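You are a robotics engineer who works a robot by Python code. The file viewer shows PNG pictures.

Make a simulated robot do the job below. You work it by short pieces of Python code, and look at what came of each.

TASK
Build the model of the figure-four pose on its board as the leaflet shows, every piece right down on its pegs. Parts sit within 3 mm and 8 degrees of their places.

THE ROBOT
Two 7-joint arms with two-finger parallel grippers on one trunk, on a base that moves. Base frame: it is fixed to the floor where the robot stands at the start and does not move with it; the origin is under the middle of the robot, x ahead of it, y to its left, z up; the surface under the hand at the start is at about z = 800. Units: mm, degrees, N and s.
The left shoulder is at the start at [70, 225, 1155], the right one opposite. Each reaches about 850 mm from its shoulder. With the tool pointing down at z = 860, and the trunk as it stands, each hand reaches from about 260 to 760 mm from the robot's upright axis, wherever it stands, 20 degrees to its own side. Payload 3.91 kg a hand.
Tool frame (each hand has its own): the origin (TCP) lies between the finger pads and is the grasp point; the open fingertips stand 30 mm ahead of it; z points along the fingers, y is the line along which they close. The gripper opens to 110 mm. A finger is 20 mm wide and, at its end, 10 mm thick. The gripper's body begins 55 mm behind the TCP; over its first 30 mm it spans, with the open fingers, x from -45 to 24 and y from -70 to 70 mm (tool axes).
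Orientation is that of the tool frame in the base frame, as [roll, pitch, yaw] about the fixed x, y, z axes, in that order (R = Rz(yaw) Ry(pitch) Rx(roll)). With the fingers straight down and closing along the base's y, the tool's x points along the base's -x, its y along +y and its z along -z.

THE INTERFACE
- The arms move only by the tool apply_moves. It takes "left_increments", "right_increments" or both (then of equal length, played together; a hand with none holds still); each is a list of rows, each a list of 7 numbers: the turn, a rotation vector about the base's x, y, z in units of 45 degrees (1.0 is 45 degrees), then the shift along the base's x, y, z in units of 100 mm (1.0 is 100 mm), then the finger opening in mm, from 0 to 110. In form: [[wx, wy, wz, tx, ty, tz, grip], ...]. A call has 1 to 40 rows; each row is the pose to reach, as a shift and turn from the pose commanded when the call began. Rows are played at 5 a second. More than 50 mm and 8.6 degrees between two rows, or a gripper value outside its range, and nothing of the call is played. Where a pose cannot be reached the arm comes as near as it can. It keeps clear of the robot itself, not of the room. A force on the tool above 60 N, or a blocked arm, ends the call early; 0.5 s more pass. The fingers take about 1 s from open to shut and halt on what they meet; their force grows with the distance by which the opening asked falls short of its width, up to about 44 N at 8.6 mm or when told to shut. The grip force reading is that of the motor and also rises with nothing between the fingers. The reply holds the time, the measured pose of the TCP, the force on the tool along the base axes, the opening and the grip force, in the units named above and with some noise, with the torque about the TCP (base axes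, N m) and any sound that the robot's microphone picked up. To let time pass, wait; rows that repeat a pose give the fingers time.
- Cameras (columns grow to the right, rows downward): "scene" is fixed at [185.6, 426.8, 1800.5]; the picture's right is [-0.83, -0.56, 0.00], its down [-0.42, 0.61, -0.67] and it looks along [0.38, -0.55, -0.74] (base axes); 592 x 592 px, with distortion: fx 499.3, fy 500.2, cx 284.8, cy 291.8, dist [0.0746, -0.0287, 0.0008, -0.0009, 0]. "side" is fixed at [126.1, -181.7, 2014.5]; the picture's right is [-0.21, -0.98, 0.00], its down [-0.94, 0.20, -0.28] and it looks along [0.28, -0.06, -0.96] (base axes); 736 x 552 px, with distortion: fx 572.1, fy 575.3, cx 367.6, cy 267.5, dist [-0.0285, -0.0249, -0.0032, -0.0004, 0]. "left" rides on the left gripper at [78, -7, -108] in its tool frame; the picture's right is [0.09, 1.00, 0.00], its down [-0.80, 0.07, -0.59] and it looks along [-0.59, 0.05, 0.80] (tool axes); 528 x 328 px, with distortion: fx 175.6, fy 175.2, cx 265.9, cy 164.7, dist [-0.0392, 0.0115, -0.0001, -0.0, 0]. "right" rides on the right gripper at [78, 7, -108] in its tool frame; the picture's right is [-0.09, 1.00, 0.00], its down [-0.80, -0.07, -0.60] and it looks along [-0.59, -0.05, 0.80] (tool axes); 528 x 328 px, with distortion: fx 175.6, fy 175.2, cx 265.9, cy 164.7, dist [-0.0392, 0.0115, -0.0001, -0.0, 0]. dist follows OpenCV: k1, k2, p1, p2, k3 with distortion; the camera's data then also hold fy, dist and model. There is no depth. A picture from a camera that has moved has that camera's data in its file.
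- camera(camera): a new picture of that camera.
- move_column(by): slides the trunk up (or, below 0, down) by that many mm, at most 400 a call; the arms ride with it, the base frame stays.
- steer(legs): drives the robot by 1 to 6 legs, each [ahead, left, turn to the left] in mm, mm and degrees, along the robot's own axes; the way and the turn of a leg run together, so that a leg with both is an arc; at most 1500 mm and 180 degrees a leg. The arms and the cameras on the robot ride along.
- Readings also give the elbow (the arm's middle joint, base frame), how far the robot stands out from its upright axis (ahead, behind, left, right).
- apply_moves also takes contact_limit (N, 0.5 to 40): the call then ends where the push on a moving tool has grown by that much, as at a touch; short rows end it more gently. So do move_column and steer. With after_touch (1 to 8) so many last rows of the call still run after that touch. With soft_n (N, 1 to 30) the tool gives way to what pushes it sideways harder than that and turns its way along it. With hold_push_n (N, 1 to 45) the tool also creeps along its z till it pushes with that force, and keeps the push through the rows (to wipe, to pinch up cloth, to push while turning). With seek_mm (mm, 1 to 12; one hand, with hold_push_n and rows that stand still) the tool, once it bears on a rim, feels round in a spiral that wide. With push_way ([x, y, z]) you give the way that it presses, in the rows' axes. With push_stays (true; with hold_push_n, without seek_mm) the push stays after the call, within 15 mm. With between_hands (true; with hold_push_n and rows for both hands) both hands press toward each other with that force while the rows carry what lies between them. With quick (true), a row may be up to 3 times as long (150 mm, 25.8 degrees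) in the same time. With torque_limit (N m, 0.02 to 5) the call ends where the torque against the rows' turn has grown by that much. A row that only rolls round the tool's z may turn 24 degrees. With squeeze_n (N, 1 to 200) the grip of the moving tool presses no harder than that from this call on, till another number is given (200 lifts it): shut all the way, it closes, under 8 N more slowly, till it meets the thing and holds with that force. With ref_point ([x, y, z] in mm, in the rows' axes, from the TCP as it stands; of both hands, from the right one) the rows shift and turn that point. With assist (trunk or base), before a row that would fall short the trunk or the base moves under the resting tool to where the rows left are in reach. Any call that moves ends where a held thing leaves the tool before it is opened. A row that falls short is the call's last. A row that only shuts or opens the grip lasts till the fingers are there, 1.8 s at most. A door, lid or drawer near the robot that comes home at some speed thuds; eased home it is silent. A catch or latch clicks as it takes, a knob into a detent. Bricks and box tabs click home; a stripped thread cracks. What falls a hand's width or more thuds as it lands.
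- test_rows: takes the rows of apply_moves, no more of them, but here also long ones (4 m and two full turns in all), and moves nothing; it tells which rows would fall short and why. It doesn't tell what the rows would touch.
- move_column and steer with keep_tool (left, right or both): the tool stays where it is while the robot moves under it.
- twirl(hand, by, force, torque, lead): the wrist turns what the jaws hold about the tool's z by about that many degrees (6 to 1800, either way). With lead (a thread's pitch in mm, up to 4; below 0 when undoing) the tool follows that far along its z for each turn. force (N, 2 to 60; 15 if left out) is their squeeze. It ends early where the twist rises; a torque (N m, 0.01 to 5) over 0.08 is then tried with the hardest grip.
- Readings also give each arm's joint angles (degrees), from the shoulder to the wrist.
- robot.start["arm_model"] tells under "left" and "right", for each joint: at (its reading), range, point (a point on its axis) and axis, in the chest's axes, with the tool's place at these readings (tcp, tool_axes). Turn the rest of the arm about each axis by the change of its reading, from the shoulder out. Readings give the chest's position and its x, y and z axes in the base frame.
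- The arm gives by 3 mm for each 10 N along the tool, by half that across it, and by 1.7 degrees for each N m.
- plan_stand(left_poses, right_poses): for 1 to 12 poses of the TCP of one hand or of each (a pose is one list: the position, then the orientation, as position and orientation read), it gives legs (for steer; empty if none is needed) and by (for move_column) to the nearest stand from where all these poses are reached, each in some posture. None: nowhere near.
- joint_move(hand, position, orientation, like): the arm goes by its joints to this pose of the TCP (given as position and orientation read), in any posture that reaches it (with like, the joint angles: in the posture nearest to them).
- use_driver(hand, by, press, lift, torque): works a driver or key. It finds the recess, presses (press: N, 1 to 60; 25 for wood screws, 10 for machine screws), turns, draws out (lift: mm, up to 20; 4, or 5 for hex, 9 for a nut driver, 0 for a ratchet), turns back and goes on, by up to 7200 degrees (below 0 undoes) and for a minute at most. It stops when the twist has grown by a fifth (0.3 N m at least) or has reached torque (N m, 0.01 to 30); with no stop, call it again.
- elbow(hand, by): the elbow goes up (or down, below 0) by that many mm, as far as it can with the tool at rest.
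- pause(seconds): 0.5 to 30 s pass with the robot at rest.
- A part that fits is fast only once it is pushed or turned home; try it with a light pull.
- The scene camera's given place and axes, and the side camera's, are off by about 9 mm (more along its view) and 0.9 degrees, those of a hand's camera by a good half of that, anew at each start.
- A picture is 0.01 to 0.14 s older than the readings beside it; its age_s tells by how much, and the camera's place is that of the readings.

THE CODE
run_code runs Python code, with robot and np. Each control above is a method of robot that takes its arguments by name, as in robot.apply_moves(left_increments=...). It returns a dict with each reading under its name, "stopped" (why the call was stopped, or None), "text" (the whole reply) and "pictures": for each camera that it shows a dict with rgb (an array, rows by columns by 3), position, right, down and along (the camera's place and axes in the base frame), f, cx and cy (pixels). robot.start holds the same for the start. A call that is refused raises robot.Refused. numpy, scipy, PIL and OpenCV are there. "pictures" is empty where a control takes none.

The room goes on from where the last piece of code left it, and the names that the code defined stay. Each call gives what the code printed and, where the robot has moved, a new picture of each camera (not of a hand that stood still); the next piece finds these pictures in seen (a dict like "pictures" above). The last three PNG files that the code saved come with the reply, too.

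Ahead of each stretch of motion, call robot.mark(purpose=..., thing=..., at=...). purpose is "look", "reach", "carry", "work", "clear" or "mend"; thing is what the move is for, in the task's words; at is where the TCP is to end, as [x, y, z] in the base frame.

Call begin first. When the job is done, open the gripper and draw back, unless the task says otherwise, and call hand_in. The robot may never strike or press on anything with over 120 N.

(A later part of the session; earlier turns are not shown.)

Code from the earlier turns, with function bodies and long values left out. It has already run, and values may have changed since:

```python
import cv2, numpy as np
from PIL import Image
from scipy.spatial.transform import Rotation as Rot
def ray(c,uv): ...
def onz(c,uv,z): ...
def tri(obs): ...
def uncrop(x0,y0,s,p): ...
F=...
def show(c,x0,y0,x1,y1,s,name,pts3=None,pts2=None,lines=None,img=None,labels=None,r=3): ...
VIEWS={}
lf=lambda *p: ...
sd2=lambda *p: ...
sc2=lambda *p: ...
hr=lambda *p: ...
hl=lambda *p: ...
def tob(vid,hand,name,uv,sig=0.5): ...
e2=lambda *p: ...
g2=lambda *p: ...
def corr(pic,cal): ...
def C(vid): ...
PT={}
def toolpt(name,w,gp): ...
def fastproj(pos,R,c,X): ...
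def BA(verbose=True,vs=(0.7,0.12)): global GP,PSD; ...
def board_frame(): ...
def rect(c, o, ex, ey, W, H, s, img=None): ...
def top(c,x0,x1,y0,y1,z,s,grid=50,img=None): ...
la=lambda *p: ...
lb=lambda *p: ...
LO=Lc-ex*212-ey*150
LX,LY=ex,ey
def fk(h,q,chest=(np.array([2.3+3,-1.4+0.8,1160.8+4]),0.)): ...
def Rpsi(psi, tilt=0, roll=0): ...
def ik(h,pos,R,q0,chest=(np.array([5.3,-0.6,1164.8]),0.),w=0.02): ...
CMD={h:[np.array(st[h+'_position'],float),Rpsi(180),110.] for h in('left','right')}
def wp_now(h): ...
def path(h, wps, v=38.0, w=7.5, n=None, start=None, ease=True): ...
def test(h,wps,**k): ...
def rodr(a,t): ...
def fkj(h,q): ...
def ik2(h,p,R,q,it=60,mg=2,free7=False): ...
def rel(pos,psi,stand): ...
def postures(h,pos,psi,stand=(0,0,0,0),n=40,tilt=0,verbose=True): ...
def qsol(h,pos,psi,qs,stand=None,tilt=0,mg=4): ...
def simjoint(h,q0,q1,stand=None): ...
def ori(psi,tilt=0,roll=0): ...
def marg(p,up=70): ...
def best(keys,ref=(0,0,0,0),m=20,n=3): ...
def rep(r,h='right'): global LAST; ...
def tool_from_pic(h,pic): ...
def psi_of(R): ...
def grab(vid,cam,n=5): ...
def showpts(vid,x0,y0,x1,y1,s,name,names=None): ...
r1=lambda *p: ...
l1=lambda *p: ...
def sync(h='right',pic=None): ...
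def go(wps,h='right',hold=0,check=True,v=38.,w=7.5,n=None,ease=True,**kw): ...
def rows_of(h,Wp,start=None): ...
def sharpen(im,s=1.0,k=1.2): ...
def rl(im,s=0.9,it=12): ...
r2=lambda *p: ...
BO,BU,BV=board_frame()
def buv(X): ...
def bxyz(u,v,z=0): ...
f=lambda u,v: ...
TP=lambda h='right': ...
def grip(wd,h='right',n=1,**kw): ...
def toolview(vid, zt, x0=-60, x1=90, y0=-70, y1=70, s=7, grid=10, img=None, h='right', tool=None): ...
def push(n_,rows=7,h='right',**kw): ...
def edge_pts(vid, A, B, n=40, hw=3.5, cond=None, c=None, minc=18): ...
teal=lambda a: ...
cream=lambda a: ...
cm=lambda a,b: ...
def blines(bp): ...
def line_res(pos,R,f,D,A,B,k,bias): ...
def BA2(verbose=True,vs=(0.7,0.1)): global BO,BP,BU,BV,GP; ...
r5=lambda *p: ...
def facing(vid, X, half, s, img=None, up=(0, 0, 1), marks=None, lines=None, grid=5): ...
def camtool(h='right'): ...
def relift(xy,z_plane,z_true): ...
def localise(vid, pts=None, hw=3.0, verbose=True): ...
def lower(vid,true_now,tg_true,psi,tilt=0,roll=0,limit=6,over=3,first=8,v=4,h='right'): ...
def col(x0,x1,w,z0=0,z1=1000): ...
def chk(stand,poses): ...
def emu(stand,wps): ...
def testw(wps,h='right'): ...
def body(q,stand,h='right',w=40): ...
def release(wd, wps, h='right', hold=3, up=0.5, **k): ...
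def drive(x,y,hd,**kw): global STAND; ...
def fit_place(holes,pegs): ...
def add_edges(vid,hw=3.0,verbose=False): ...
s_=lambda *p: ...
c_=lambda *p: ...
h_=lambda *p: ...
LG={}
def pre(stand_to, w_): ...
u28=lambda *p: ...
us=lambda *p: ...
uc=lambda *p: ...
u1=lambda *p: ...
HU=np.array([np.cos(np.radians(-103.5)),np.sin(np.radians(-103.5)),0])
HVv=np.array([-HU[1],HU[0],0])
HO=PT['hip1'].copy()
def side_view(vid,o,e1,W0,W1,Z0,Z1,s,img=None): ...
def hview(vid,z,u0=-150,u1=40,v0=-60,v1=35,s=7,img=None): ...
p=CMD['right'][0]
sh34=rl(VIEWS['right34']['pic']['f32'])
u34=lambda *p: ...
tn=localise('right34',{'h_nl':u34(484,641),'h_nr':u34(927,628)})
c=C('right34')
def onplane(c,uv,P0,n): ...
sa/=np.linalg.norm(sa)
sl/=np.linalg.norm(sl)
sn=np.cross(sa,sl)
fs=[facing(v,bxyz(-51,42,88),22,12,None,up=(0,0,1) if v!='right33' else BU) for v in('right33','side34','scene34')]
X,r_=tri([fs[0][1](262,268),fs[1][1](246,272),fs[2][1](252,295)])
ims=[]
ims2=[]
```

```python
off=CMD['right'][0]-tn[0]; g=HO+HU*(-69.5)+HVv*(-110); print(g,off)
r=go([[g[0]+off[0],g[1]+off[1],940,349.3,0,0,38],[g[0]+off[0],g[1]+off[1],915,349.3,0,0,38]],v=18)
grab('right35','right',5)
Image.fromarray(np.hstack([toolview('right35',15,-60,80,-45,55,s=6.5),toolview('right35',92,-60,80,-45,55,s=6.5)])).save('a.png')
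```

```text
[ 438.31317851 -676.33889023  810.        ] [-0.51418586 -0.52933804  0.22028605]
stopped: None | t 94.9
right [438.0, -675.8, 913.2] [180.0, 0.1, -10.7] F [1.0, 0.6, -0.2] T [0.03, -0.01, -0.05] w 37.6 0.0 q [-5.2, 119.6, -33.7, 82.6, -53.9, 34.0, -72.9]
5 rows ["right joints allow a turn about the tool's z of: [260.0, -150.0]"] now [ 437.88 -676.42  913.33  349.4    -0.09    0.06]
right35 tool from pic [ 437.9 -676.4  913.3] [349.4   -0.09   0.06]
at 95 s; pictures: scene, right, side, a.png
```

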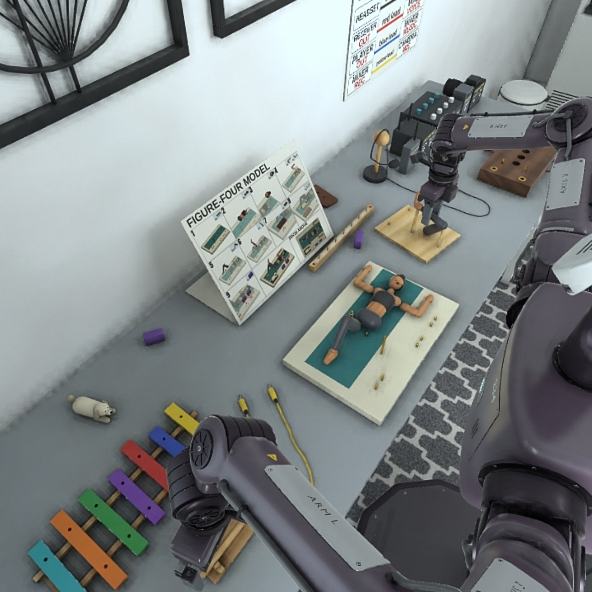

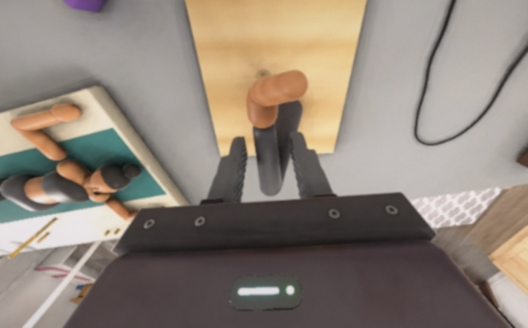

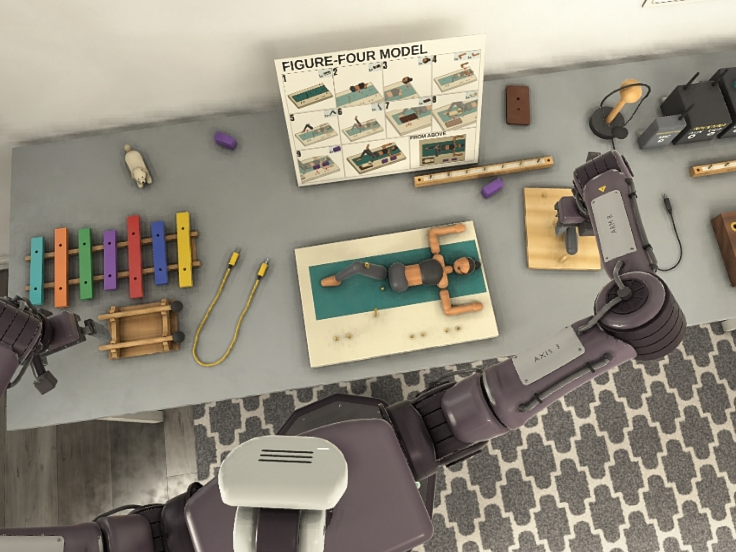

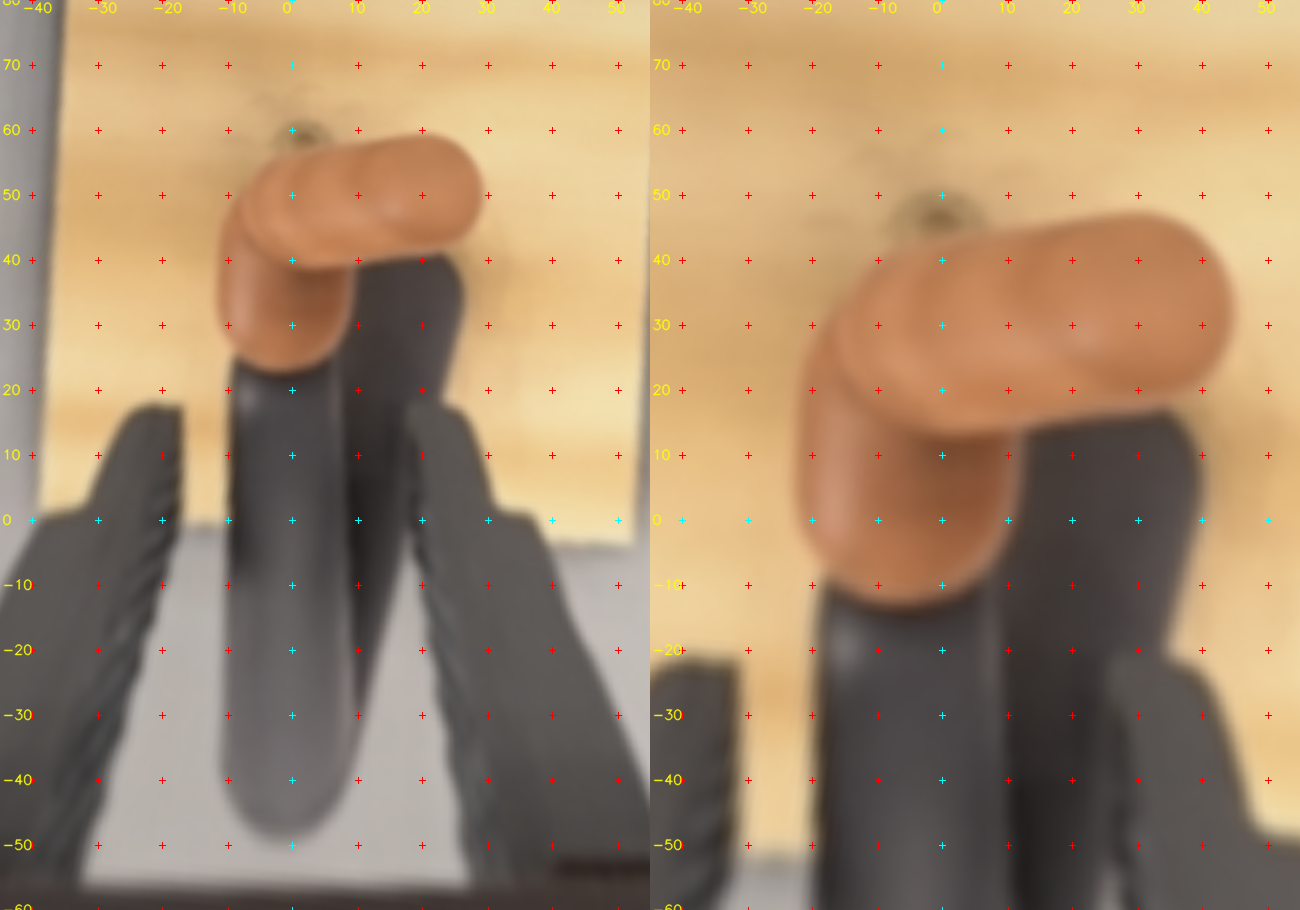

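```python
r=robot.apply_moves(right_increments=[[0,0,0,0.0018,0.0098,0,0]]*5,squeeze_n=40); CMD['right'][2]=0.; rep(r); print(sync())
grab('right36','right',5)
Image.fromarray(np.hstack([toolview('right36',15,-60,80,-45,55,s=6.5),toolview('right36',92,-60,80,-45,55,s=6.5)])).save('a.png')
```

```text
stopped: None | t 96.0
right [438.9, -674.7, 913.5] [180.0, 0.2, -10.7] F [0.0, 1.2, -0.1] T [0.02, 0.0, -0.01] w 17.0 44.3 q [-5.3, 119.6, -33.6, 82.6, -54.0, 34.1, -72.9]
[ 438.49 -675.09  913.87  349.3    -0.33    0.13]
right36 tool from pic [ 438.5 -675.1  913.9] [349.3   -0.33   0.13]
at 96 s; pictures: scene, right, side, a.png
```

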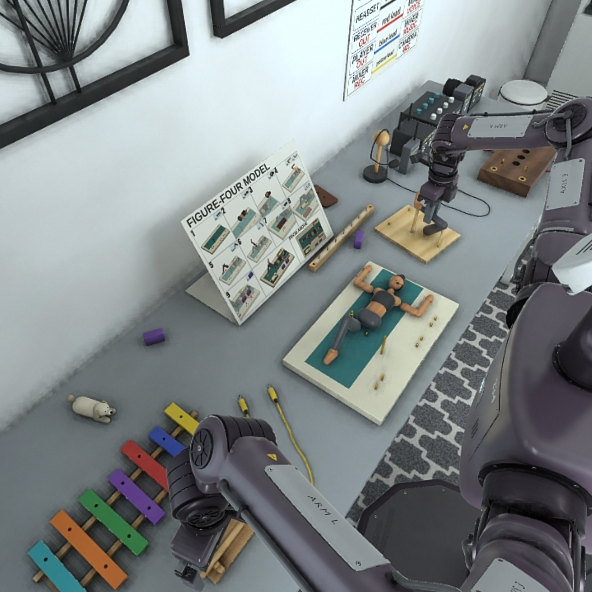

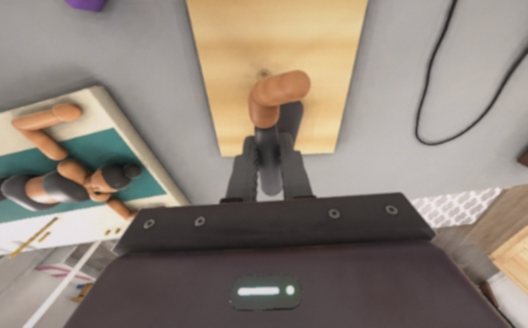

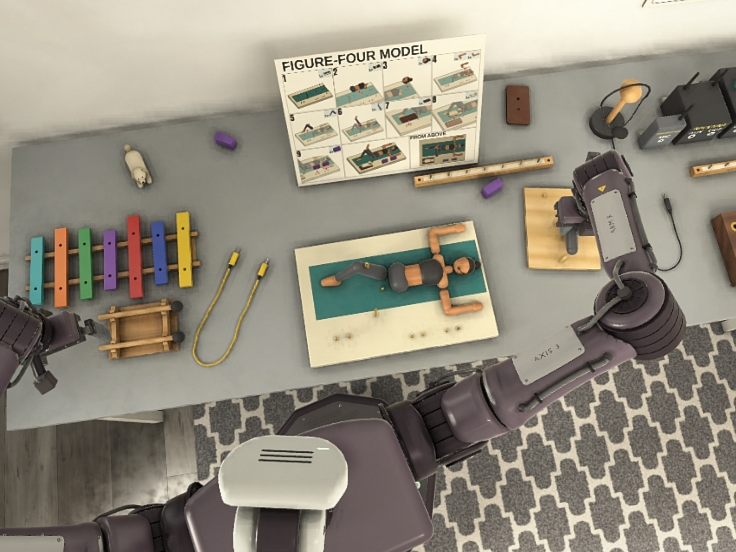

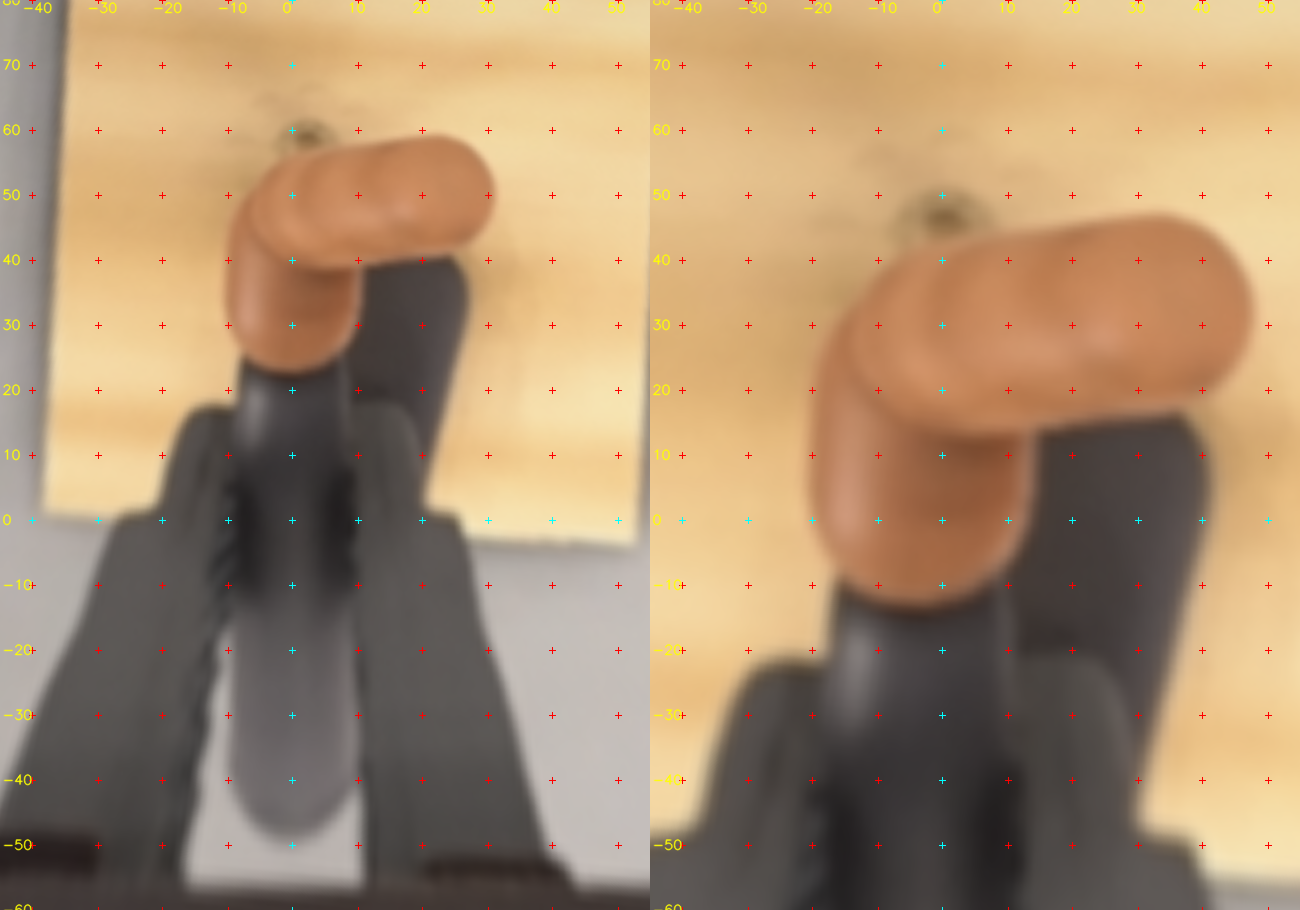

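```python
HL=[(41.4,0.1),(5.9,26.3),(-47,-0.8)]; PG=[bxyz(-52.6,42.0),PT['hipN'],bxyz(-49.3,-46)]
t2,ps,e=fit_place(HL,PG); ps+=360*(ps<180); tg=np.r_[t2,926.2]; print(tg,ps,e,buv(tg))
robot.mark(purpose='carry',thing='leg (crossed one)',at=[float(a) for a in tg])
p=CMD['right'][0]; hv_=tg-BU*2.0
r=go([[p[0],p[1],945,349.3,-0.2,0.1,0],[p[0],p[1]+8,985,349.5,-0.2,0.1,0],[430,-570,995,352,-0.2,0.1,0],[411,-300,995,359,-0.2,0.1,0],[hv_[0],hv_[1],978,ps,-0.2,0.1,0],[hv_[0],hv_[1],951,ps,-0.2,0.1,0]],v=30)
grab('right37','right',5); tn=localise('right37'); grab('side37','side',6); grab('scene37','scene',6)
showpts('right37',80,0,480,230,3.6,'a.png',list(F)+['thigh'])
Image.fromarray(np.hstack([toolview('right37',15,-60,80,-45,55,s=6.5),toolview('right37',92,-60,80,-45,55,s=6.5)])).save('b.png')
showpts('scene37',320,270,440,380,9,'c.png',['postT','postB','thigh','hipN'])
```

```text
[ 407.63534059 -243.16747939  926.2       ] 359.94732406981706 [[ 0.14 -0.03]
 [ 0.07  0.01]
 [-0.21  0.02]] [-50.72480782   0.77769762 103.7404367 ]
stopped: None | t 101.1
right [408.0, -243.0, 950.2] [179.9, -0.2, -0.1] F [-0.5, 0.2, -1.2] T [0.03, 0.02, 0.04] w 17.0 44.2 q [-29.9, 135.0, 32.3, 132.7, -58.3, 22.4, -6.2]
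20 rows ["right joints allow a turn about the tool's z of: [180.0, -170.0]"] now [ 406.45 -242.92  950.49  359.88    0.07   -0.15]
right37 tool from pic [ 406.4 -242.9  950.5] [359.88   0.07  -0.15]
right37 {'bR': 18, 'bN': 57, 'bL': 37, 'mF': 83, 'mN': 65, 'mL': 40} true tool [ 408.   -242.92  950.96] [359.85   0.08  -0.03] uvz [-50.99   1.13 128.5 ] true-pic [1.56 0.01 0.47]
at 101 s; pictures: scene, right, side, a.png, b.png, c.png
```

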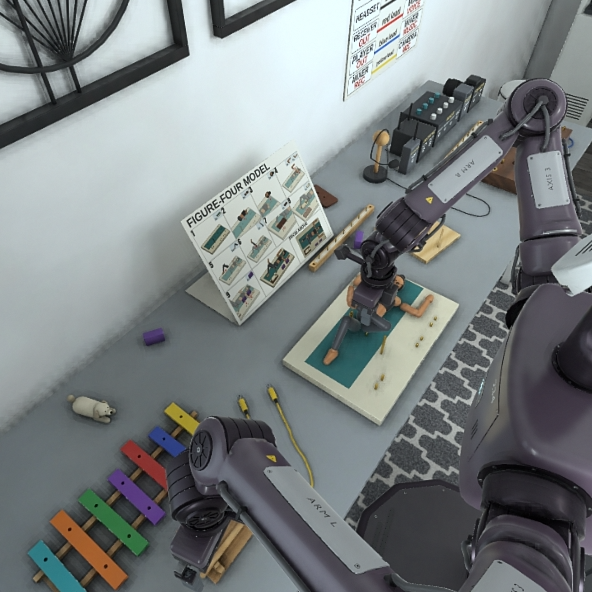

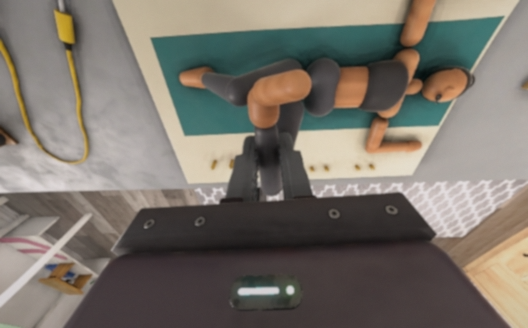

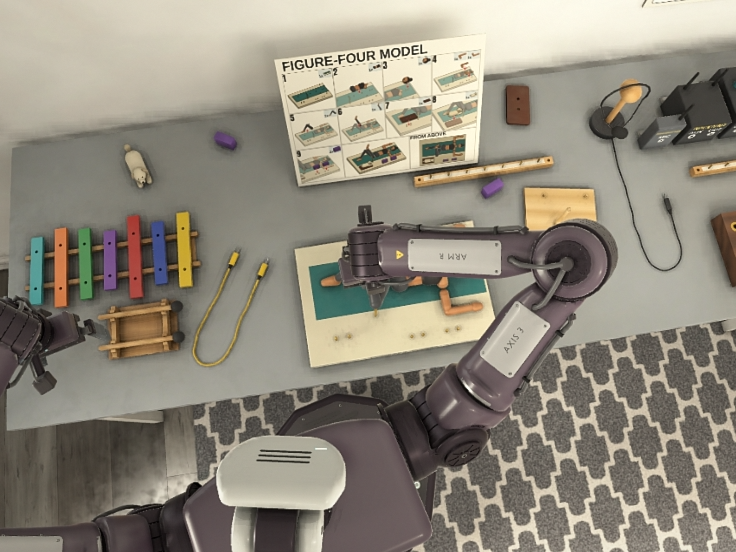

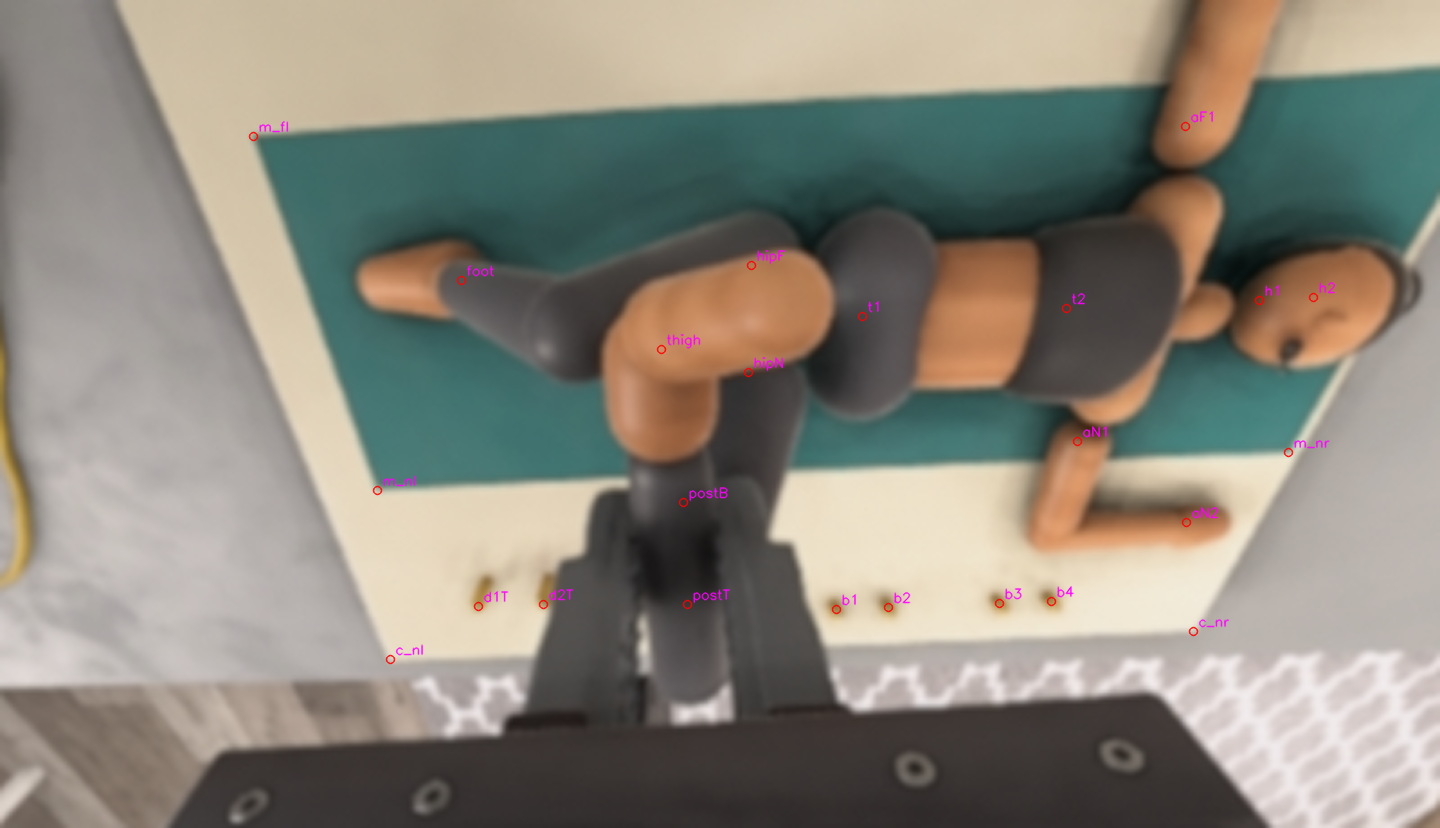

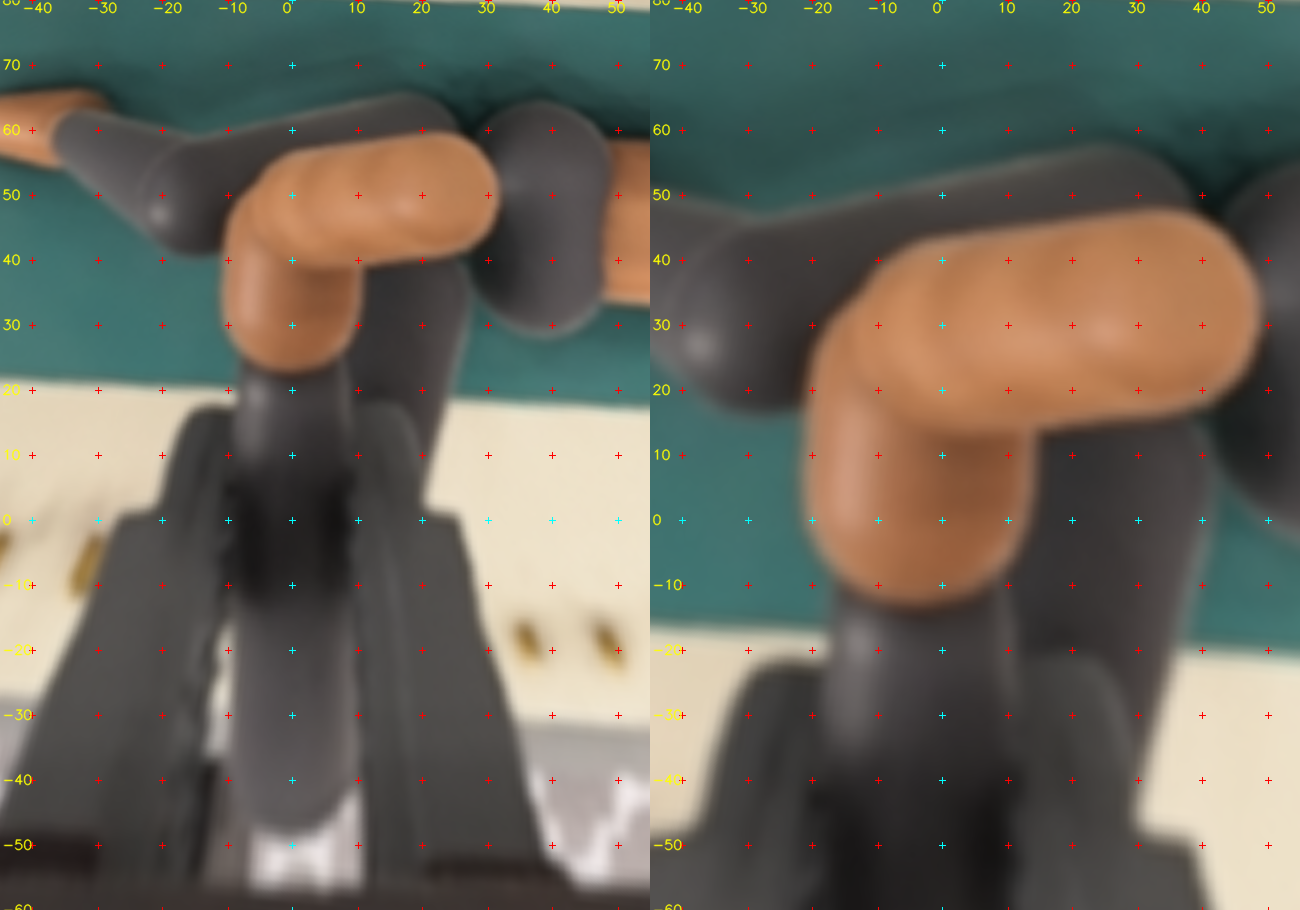

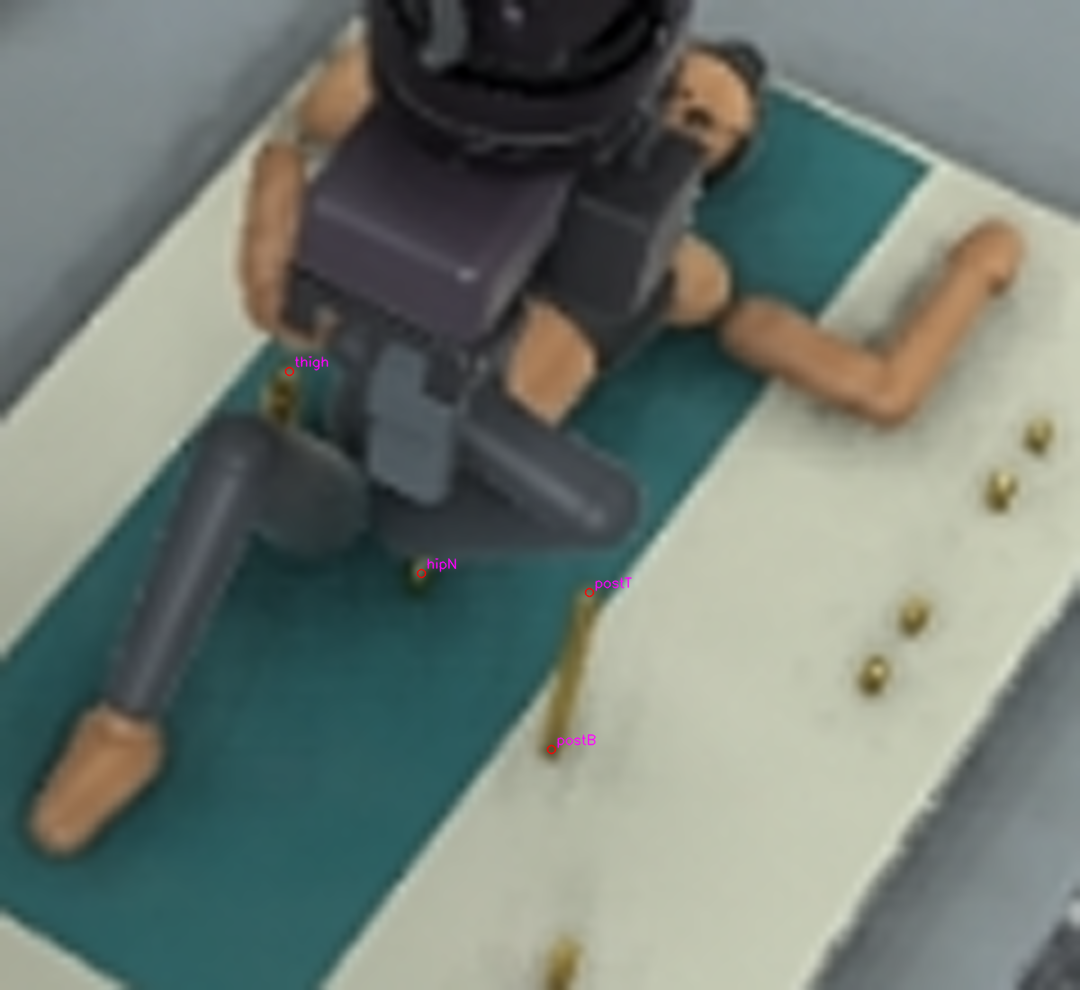

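```python
r=lower('right37',tn,tg,ps,-0.2,0.1,first=6,limit=5)
grab('right38','right',4); tn=localise('right38'); grab('scene38','scene',6)
Image.fromarray(np.hstack([toolview('right38',15,-60,80,-45,55,s=6.5),toolview('right38',92,-60,80,-45,55,s=6.5)])).save('b.png')
showpts('scene38',320,270,440,380,9,'c.png',['postT','postB','thigh','hipN'])
```

```text
stopped: None | t 103.2
right [406.8, -242.7, 924.8] [179.7, 0.0, -0.1] F [0.8, -1.5, 4.1] T [-0.2, -0.04, -0.01] w 17.0 44.0 q [-34.1, 135.9, 31.1, 132.2, -55.9, 18.5, -5.9]
9 rows ["right joints allow a turn about the tool's z of: [180.0, -170.0]"] now [ 407.28 -242.54  926.76  359.92   -0.07   -0.23]
right38 tool from pic [ 407.3 -242.5  926.8] [359.92  -0.07  -0.23]
right38 {'bR': 14, 'bN': 59, 'bL': 37, 'mF': 80, 'mN': 64, 'mL': 40} true tool [ 407.33 -242.68  926.31] [359.87  -0.05  -0.16] uvz [-51.2    0.45 103.85] true-pic [ 0.04 -0.14 -0.45]
at 103 s; pictures: scene, right, side, b.png, c.png
```

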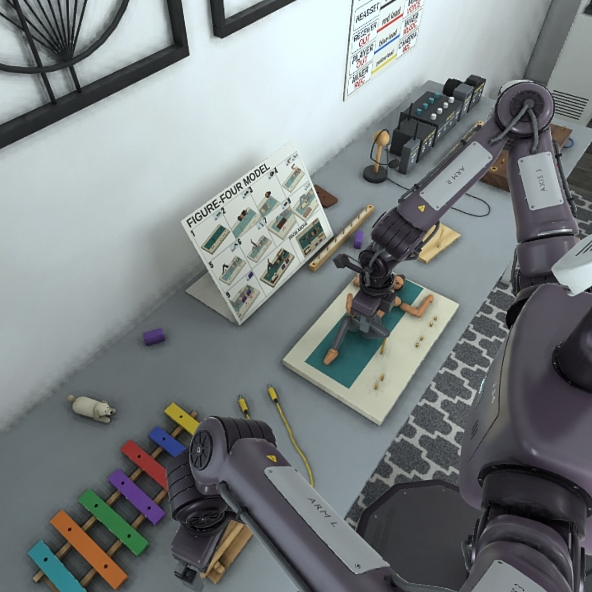

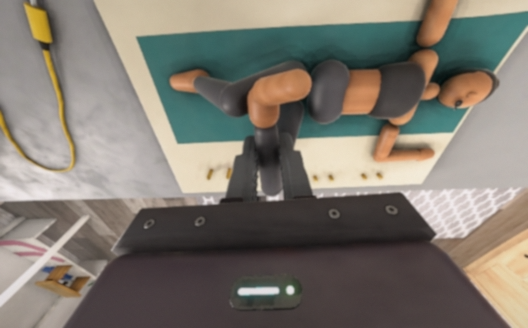

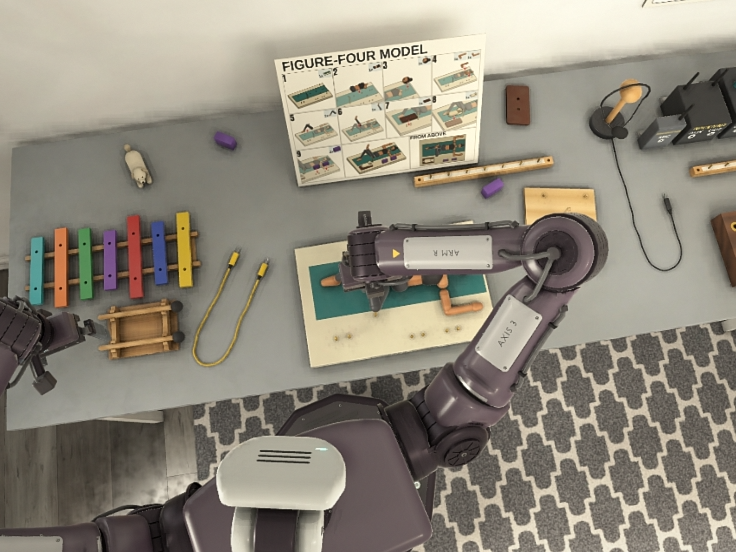

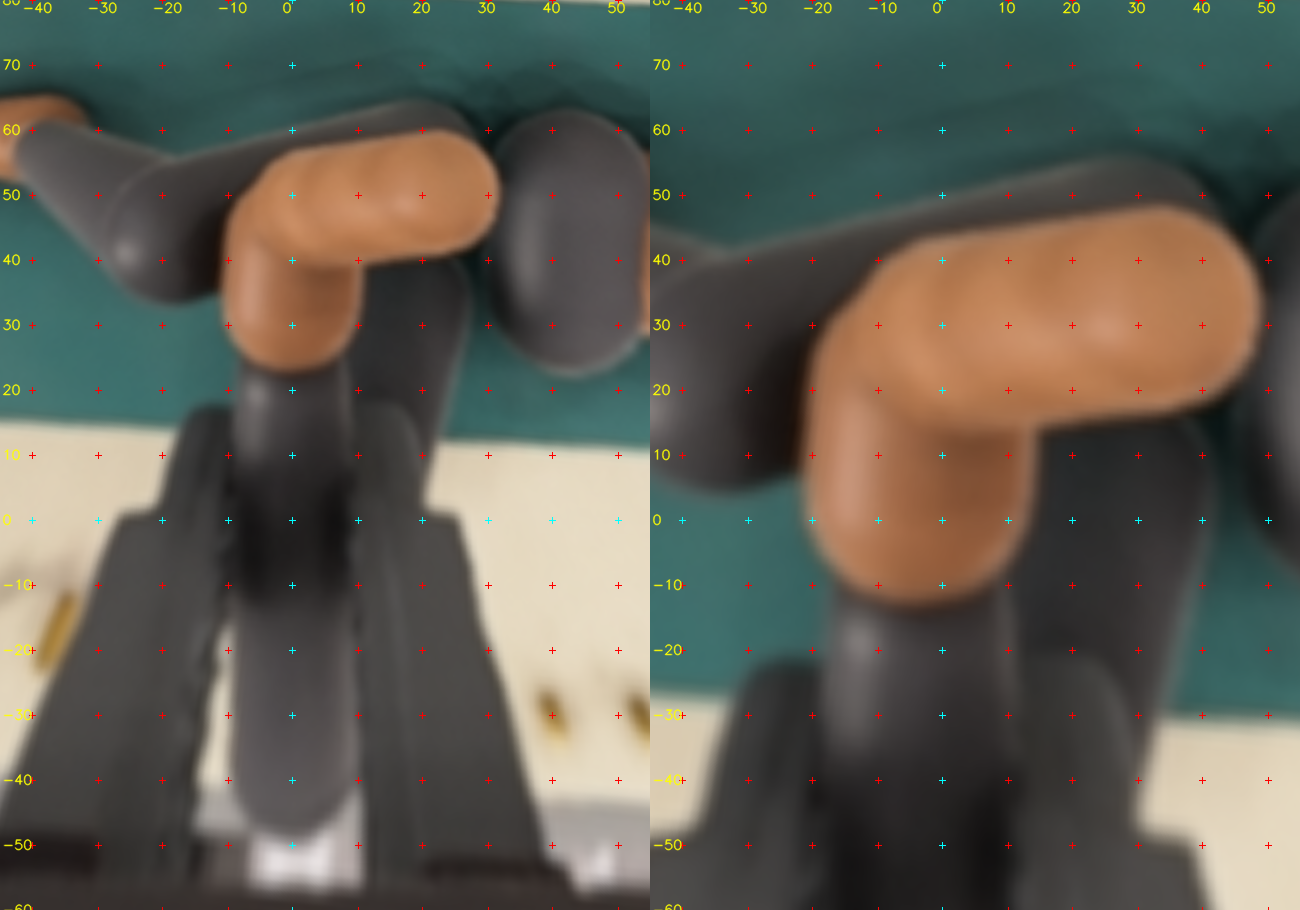

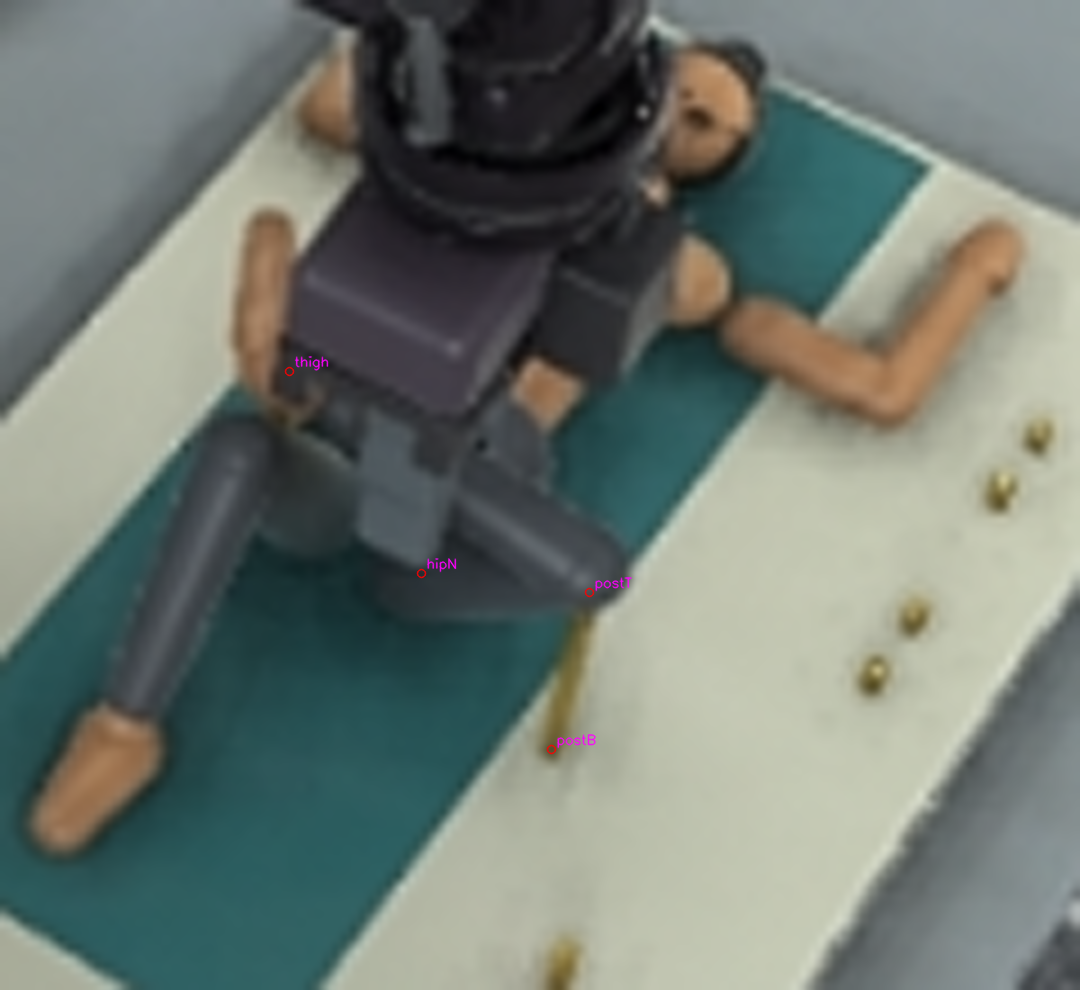

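```python
p=CMD['right'][0]
robot.mark(purpose='clear',thing='leg (crossed one)',at=[float(p[0]),float(p[1]),1000])
r=release(36,[[p[0],p[1],1000,359.9,0,0,38]],v=30,up=1.5)
grab('right39','right',5); localise('right39'); grab('side39','side',4); grab('scene39','scene',4)
def chest_lines(stand,zs,xf=145,xb=-60,w=150):
    Rz=Rot.from_euler('z',stand[2],degrees=True).as_matrix(); out=[]
    for z in zs:
        P_=np.array([[xb,-w,z],[xf,-w,z],[xf,w,z],[xb,w,z]],float); P_=np.vstack([np.linspace(a,b,12) for a,b in zip(P_[:-1],P_[1:])]); out.append(P_@Rz.T+[stand[0],stand[1],0])
    return out
a=show(C('side15'),0,280,330,552,3,None,lines=chest_lines((160,169,34),(900,1000,1100,1200)))
b=show(C('scene39'),400,270,592,592,2.534,None,lines=chest_lines((4,-84,10.3),(900,1000,1100,1200)))
Image.fromarray(np.hstack([a[:815],b[:815]])).save('a.png')
gam=lambda v:np.clip(255*(VIEWS[v]['pic']['f32']/255)**0.6,0,255).astype(np.uint8)
ims=[show(C(v),330,60,528,328,3,None,img=gam(v),lines=chest_lines(s,(900,950,1000))) for v,s in(('right24',(4,-84,10.3)),('right14',(1,1,15.2)))]
Image.fromarray(np.hstack(ims)).save('b.png')
```

```text
stopped: None | t 105.3
right [406.8, -241.3, 997.1] [179.8, 0.0, -0.1] F [-0.1, -0.1, 0.2] T [-0.04, -0.02, 0.0] w 37.1 0.0 q [-22.9, 134.2, 35.1, 132.0, -63.3, 31.2, -7.6]
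8 rows now [ 407.11 -242.08  997.7   359.93   -0.16   -0.15]
right39 tool from pic [ 407.1 -242.1  997.7] [359.93  -0.16  -0.15]
right39 {'bR': 19, 'bN': 63, 'bL': 38, 'mF': 83, 'mN': 70, 'mL': 40} true tool [ 407.71 -242.49  997.72] [359.88  -0.18  -0.07] uvz [-51.41   0.82 175.26] true-pic [ 0.6  -0.41  0.02]
at 105 s; pictures: scene, right, side, a.png, b.png
```

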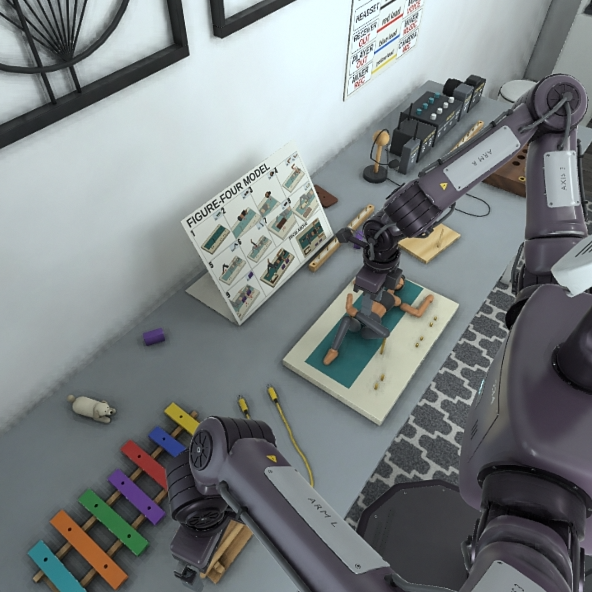

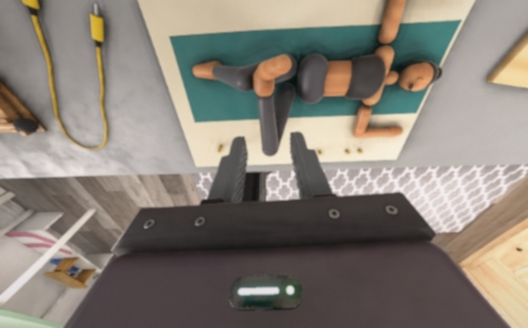

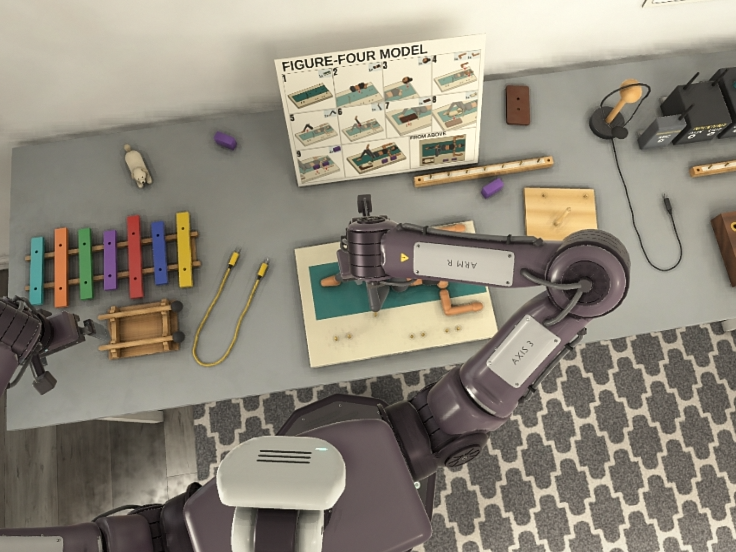

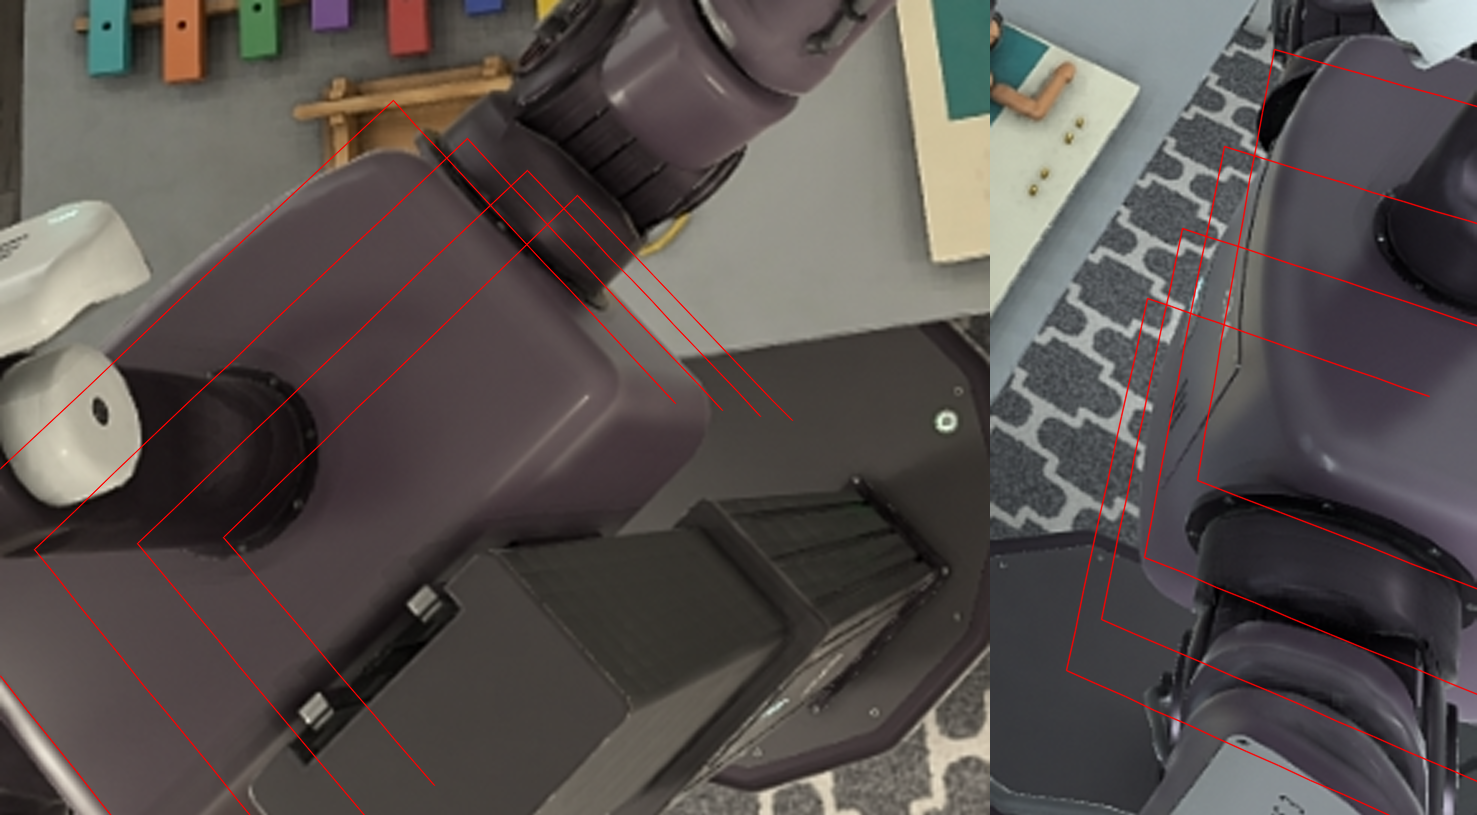

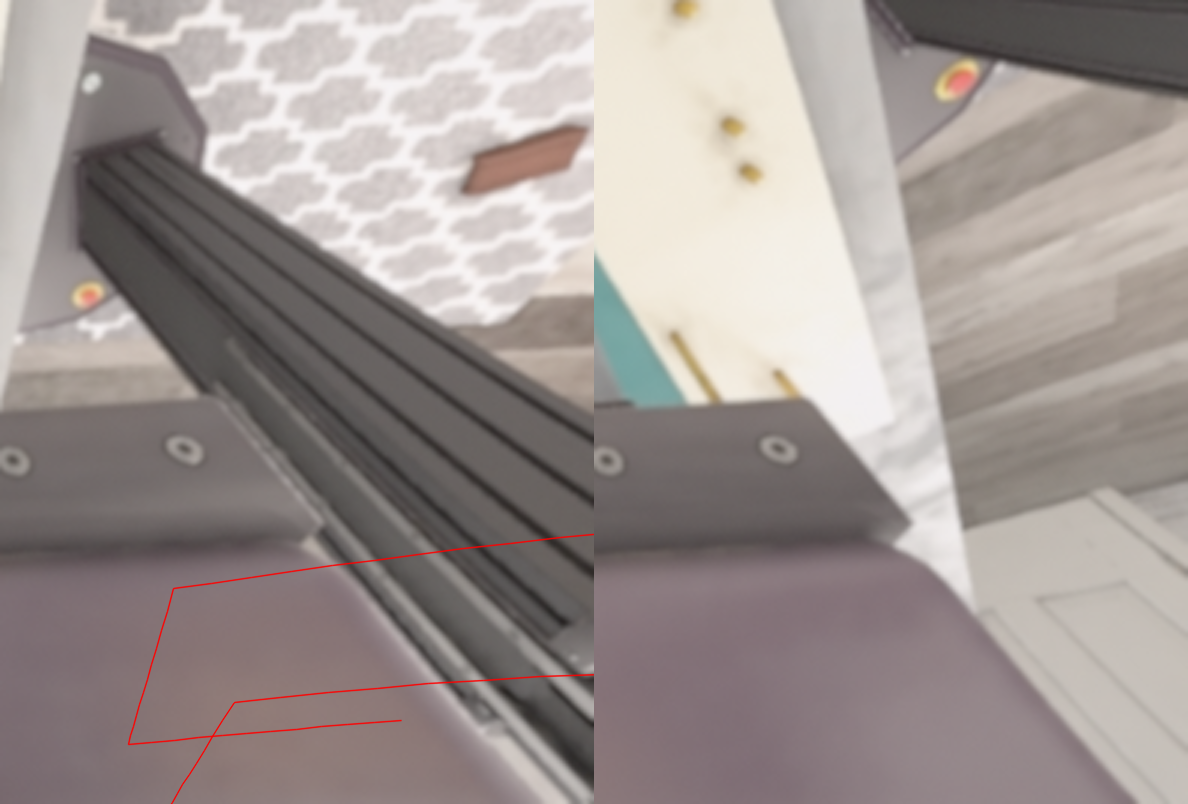

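```python
ims=[top(C(v),725,860,-745,-635,810,6,grid=10,img=i) for v,i in(('side0',None),('right29',rl(VIEWS['right29']['pic']['f32'])))]
Image.fromarray(np.hstack(ims)).save('a.png')
def leaf_dist(P_):
    d=np.array(P_)-LO; a=np.clip(d@LX,0,424); b=np.clip(d@LY,0,300); return np.linalg.norm(d-a[:,None]*LX-b[:,None]*LY,axis=1).min()
for s2 in[(190,-280,18,0),(170,-300,22,0),(200,-220,15,0),(150,-260,25,0)]:
    print(s2); chk(s2,{'blP':([790,-685,832],166.5)})
    for z in(832,900):
        q,e=qsol('right',[790,-685,z],166.5,[-50,135,10,75,-45,35,140],s2); L=body(q,s2); print('  ',np.round(q),'leaflet',[round(leaf_dist(l)) for l in L],'wall',round(max((l[:,0]-0.06*(l[:,1]+690)).max() for l in L)))
PS={'blD':(bxyz(-124.5,-82.1,33),267),'dogP':([830,228,835],195),'b1P':([843,15,845],240)}
for s2 in[(90,280,40,0),(110,260,40,0),(120,270,35,0),(100,230,45,0)]:
    print(s2); chk(s2,PS)
```

```text
(190, -280, 18, 0)
blP [ 440. -571.] [(15, [-49, 123, 4, 77, -45, 30, 138]), (15, [-35, 126, -1, 80, -53, 35, 135])]
   [-49. 123.   3.  77. -44.  31. 139.] leaflet [50, 111, 128, 64, 79, 69] wall 847
   [-36. 125.  -1.  80. -51.  34. 135.] leaflet [75, 149, 141, 68, 60, 56] wall 847
(170, -300, 22, 0)
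blP [ 425. -589.] [(15, [-47, 121, 2, 76, -45, 31, 139]), (15, [-32, 124, -5, 79, -53, 35, 136])]
   [-47. 121.   1.  76. -45.  31. 139.] leaflet [51, 111, 129, 64, 79, 69] wall 847
   [-34. 123.  -4.  79. -52.  34. 136.] leaflet [76, 149, 141, 68, 60, 56] wall 847
(200, -220, 15, 0)
blP [ 444. -602.] [(12, [-54, 123, 5, 70, -43, 35, 132]), (15, [-39, 126, -1, 72, -52, 39, 128])]
   [-53. 125.   3.  70. -41.  36. 134.] leaflet [42, 107, 124, 66, 79, 69] wall 847
   [-41. 127.  -2.  73. -48.  39. 130.] leaflet [67, 147, 136, 70, 60, 56] wall 847
(150, -260, 25, 0)
blP [ 395. -656.] [(15, [-48, 118, -2, 67, -44, 36, 133]), (15, [-33, 122, -10, 69, -52, 40, 129])]
   [-48. 118.  -3.  67. -43.  36. 134.] leaflet [41, 107, 124, 66, 79, 69] wall 847
   [-35. 121.  -9.  69. -51.  39. 130.] leaflet [66, 148, 136, 70, 60, 56] wall 847
(90, 280, 40, 0)
blD [-109. -495.] [(15, [-8, 129, -128, 124, 37, 13, 24]), (12, [-45, 124, -124, 125, 72, 16, 32])]
dogP [ 528. -515.] [(3, [-63, 137, 12, 67, -39, 39, 144]), (12, [-54, 135, 17, 67, -56, 40, 133])]
b1P [ 401. -687.] [(12, [-54, 121, -4, 58, -38, 45, 76]), (15, [-41, 124, -9, 59, -51, 48, 68])]
(110, 260, 40, 0)
blD [-112. -466.] [(15, [-17, 125, -127, 128, 45, 9, 23]), (6, [-32, 130, -131, 131, 61, 19, 24])]
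dogP [ 526. -487.] [(6, [-60, 139, 10, 73, -36, 37, 149]), (12, [-51, 135, 18, 73, -56, 37, 137])]
b1P [ 399. -659.] [(15, [-47, 119, -3, 66, -45, 38, 74]), (15, [-33, 123, -10, 68, -53, 42, 70])]
(120, 270, 35, 0)
blD [ -84. -476.] [(15, [-30, 125, -116, 129, 49, 7, 24]), (9, [-45, 130, -122, 132, 68, 17, 25])]
dogP [ 552. -442.] [(3, [-63, 144, 15, 72, -38, 37, 149]), (9, [-57, 138, 28, 71, -60, 35, 135])]
b1P [ 441. -624.] [(12, [-53, 123, 3, 66, -44, 38, 75]), (15, [-40, 127, -3, 68, -52, 43, 71])]
(100, 230, 45, 0)
blD [-123. -441.] [(15, [-36, 114, -121, 129, 62, 3, 27]), (9, [-32, 126, -136, 133, 65, 18, 24])]
dogP [ 509. -518.] [(6, [-60, 134, 13, 71, -42, 35, 146]), (15, [-50, 132, 16, 72, -57, 37, 138])]
b1P [ 368. -677.] [(15, [-41, 115, -8, 66, -47, 36, 74]), (15, [-27, 121, -16, 69, -54, 41, 71])]
at 105 s; pictures: a.png
```

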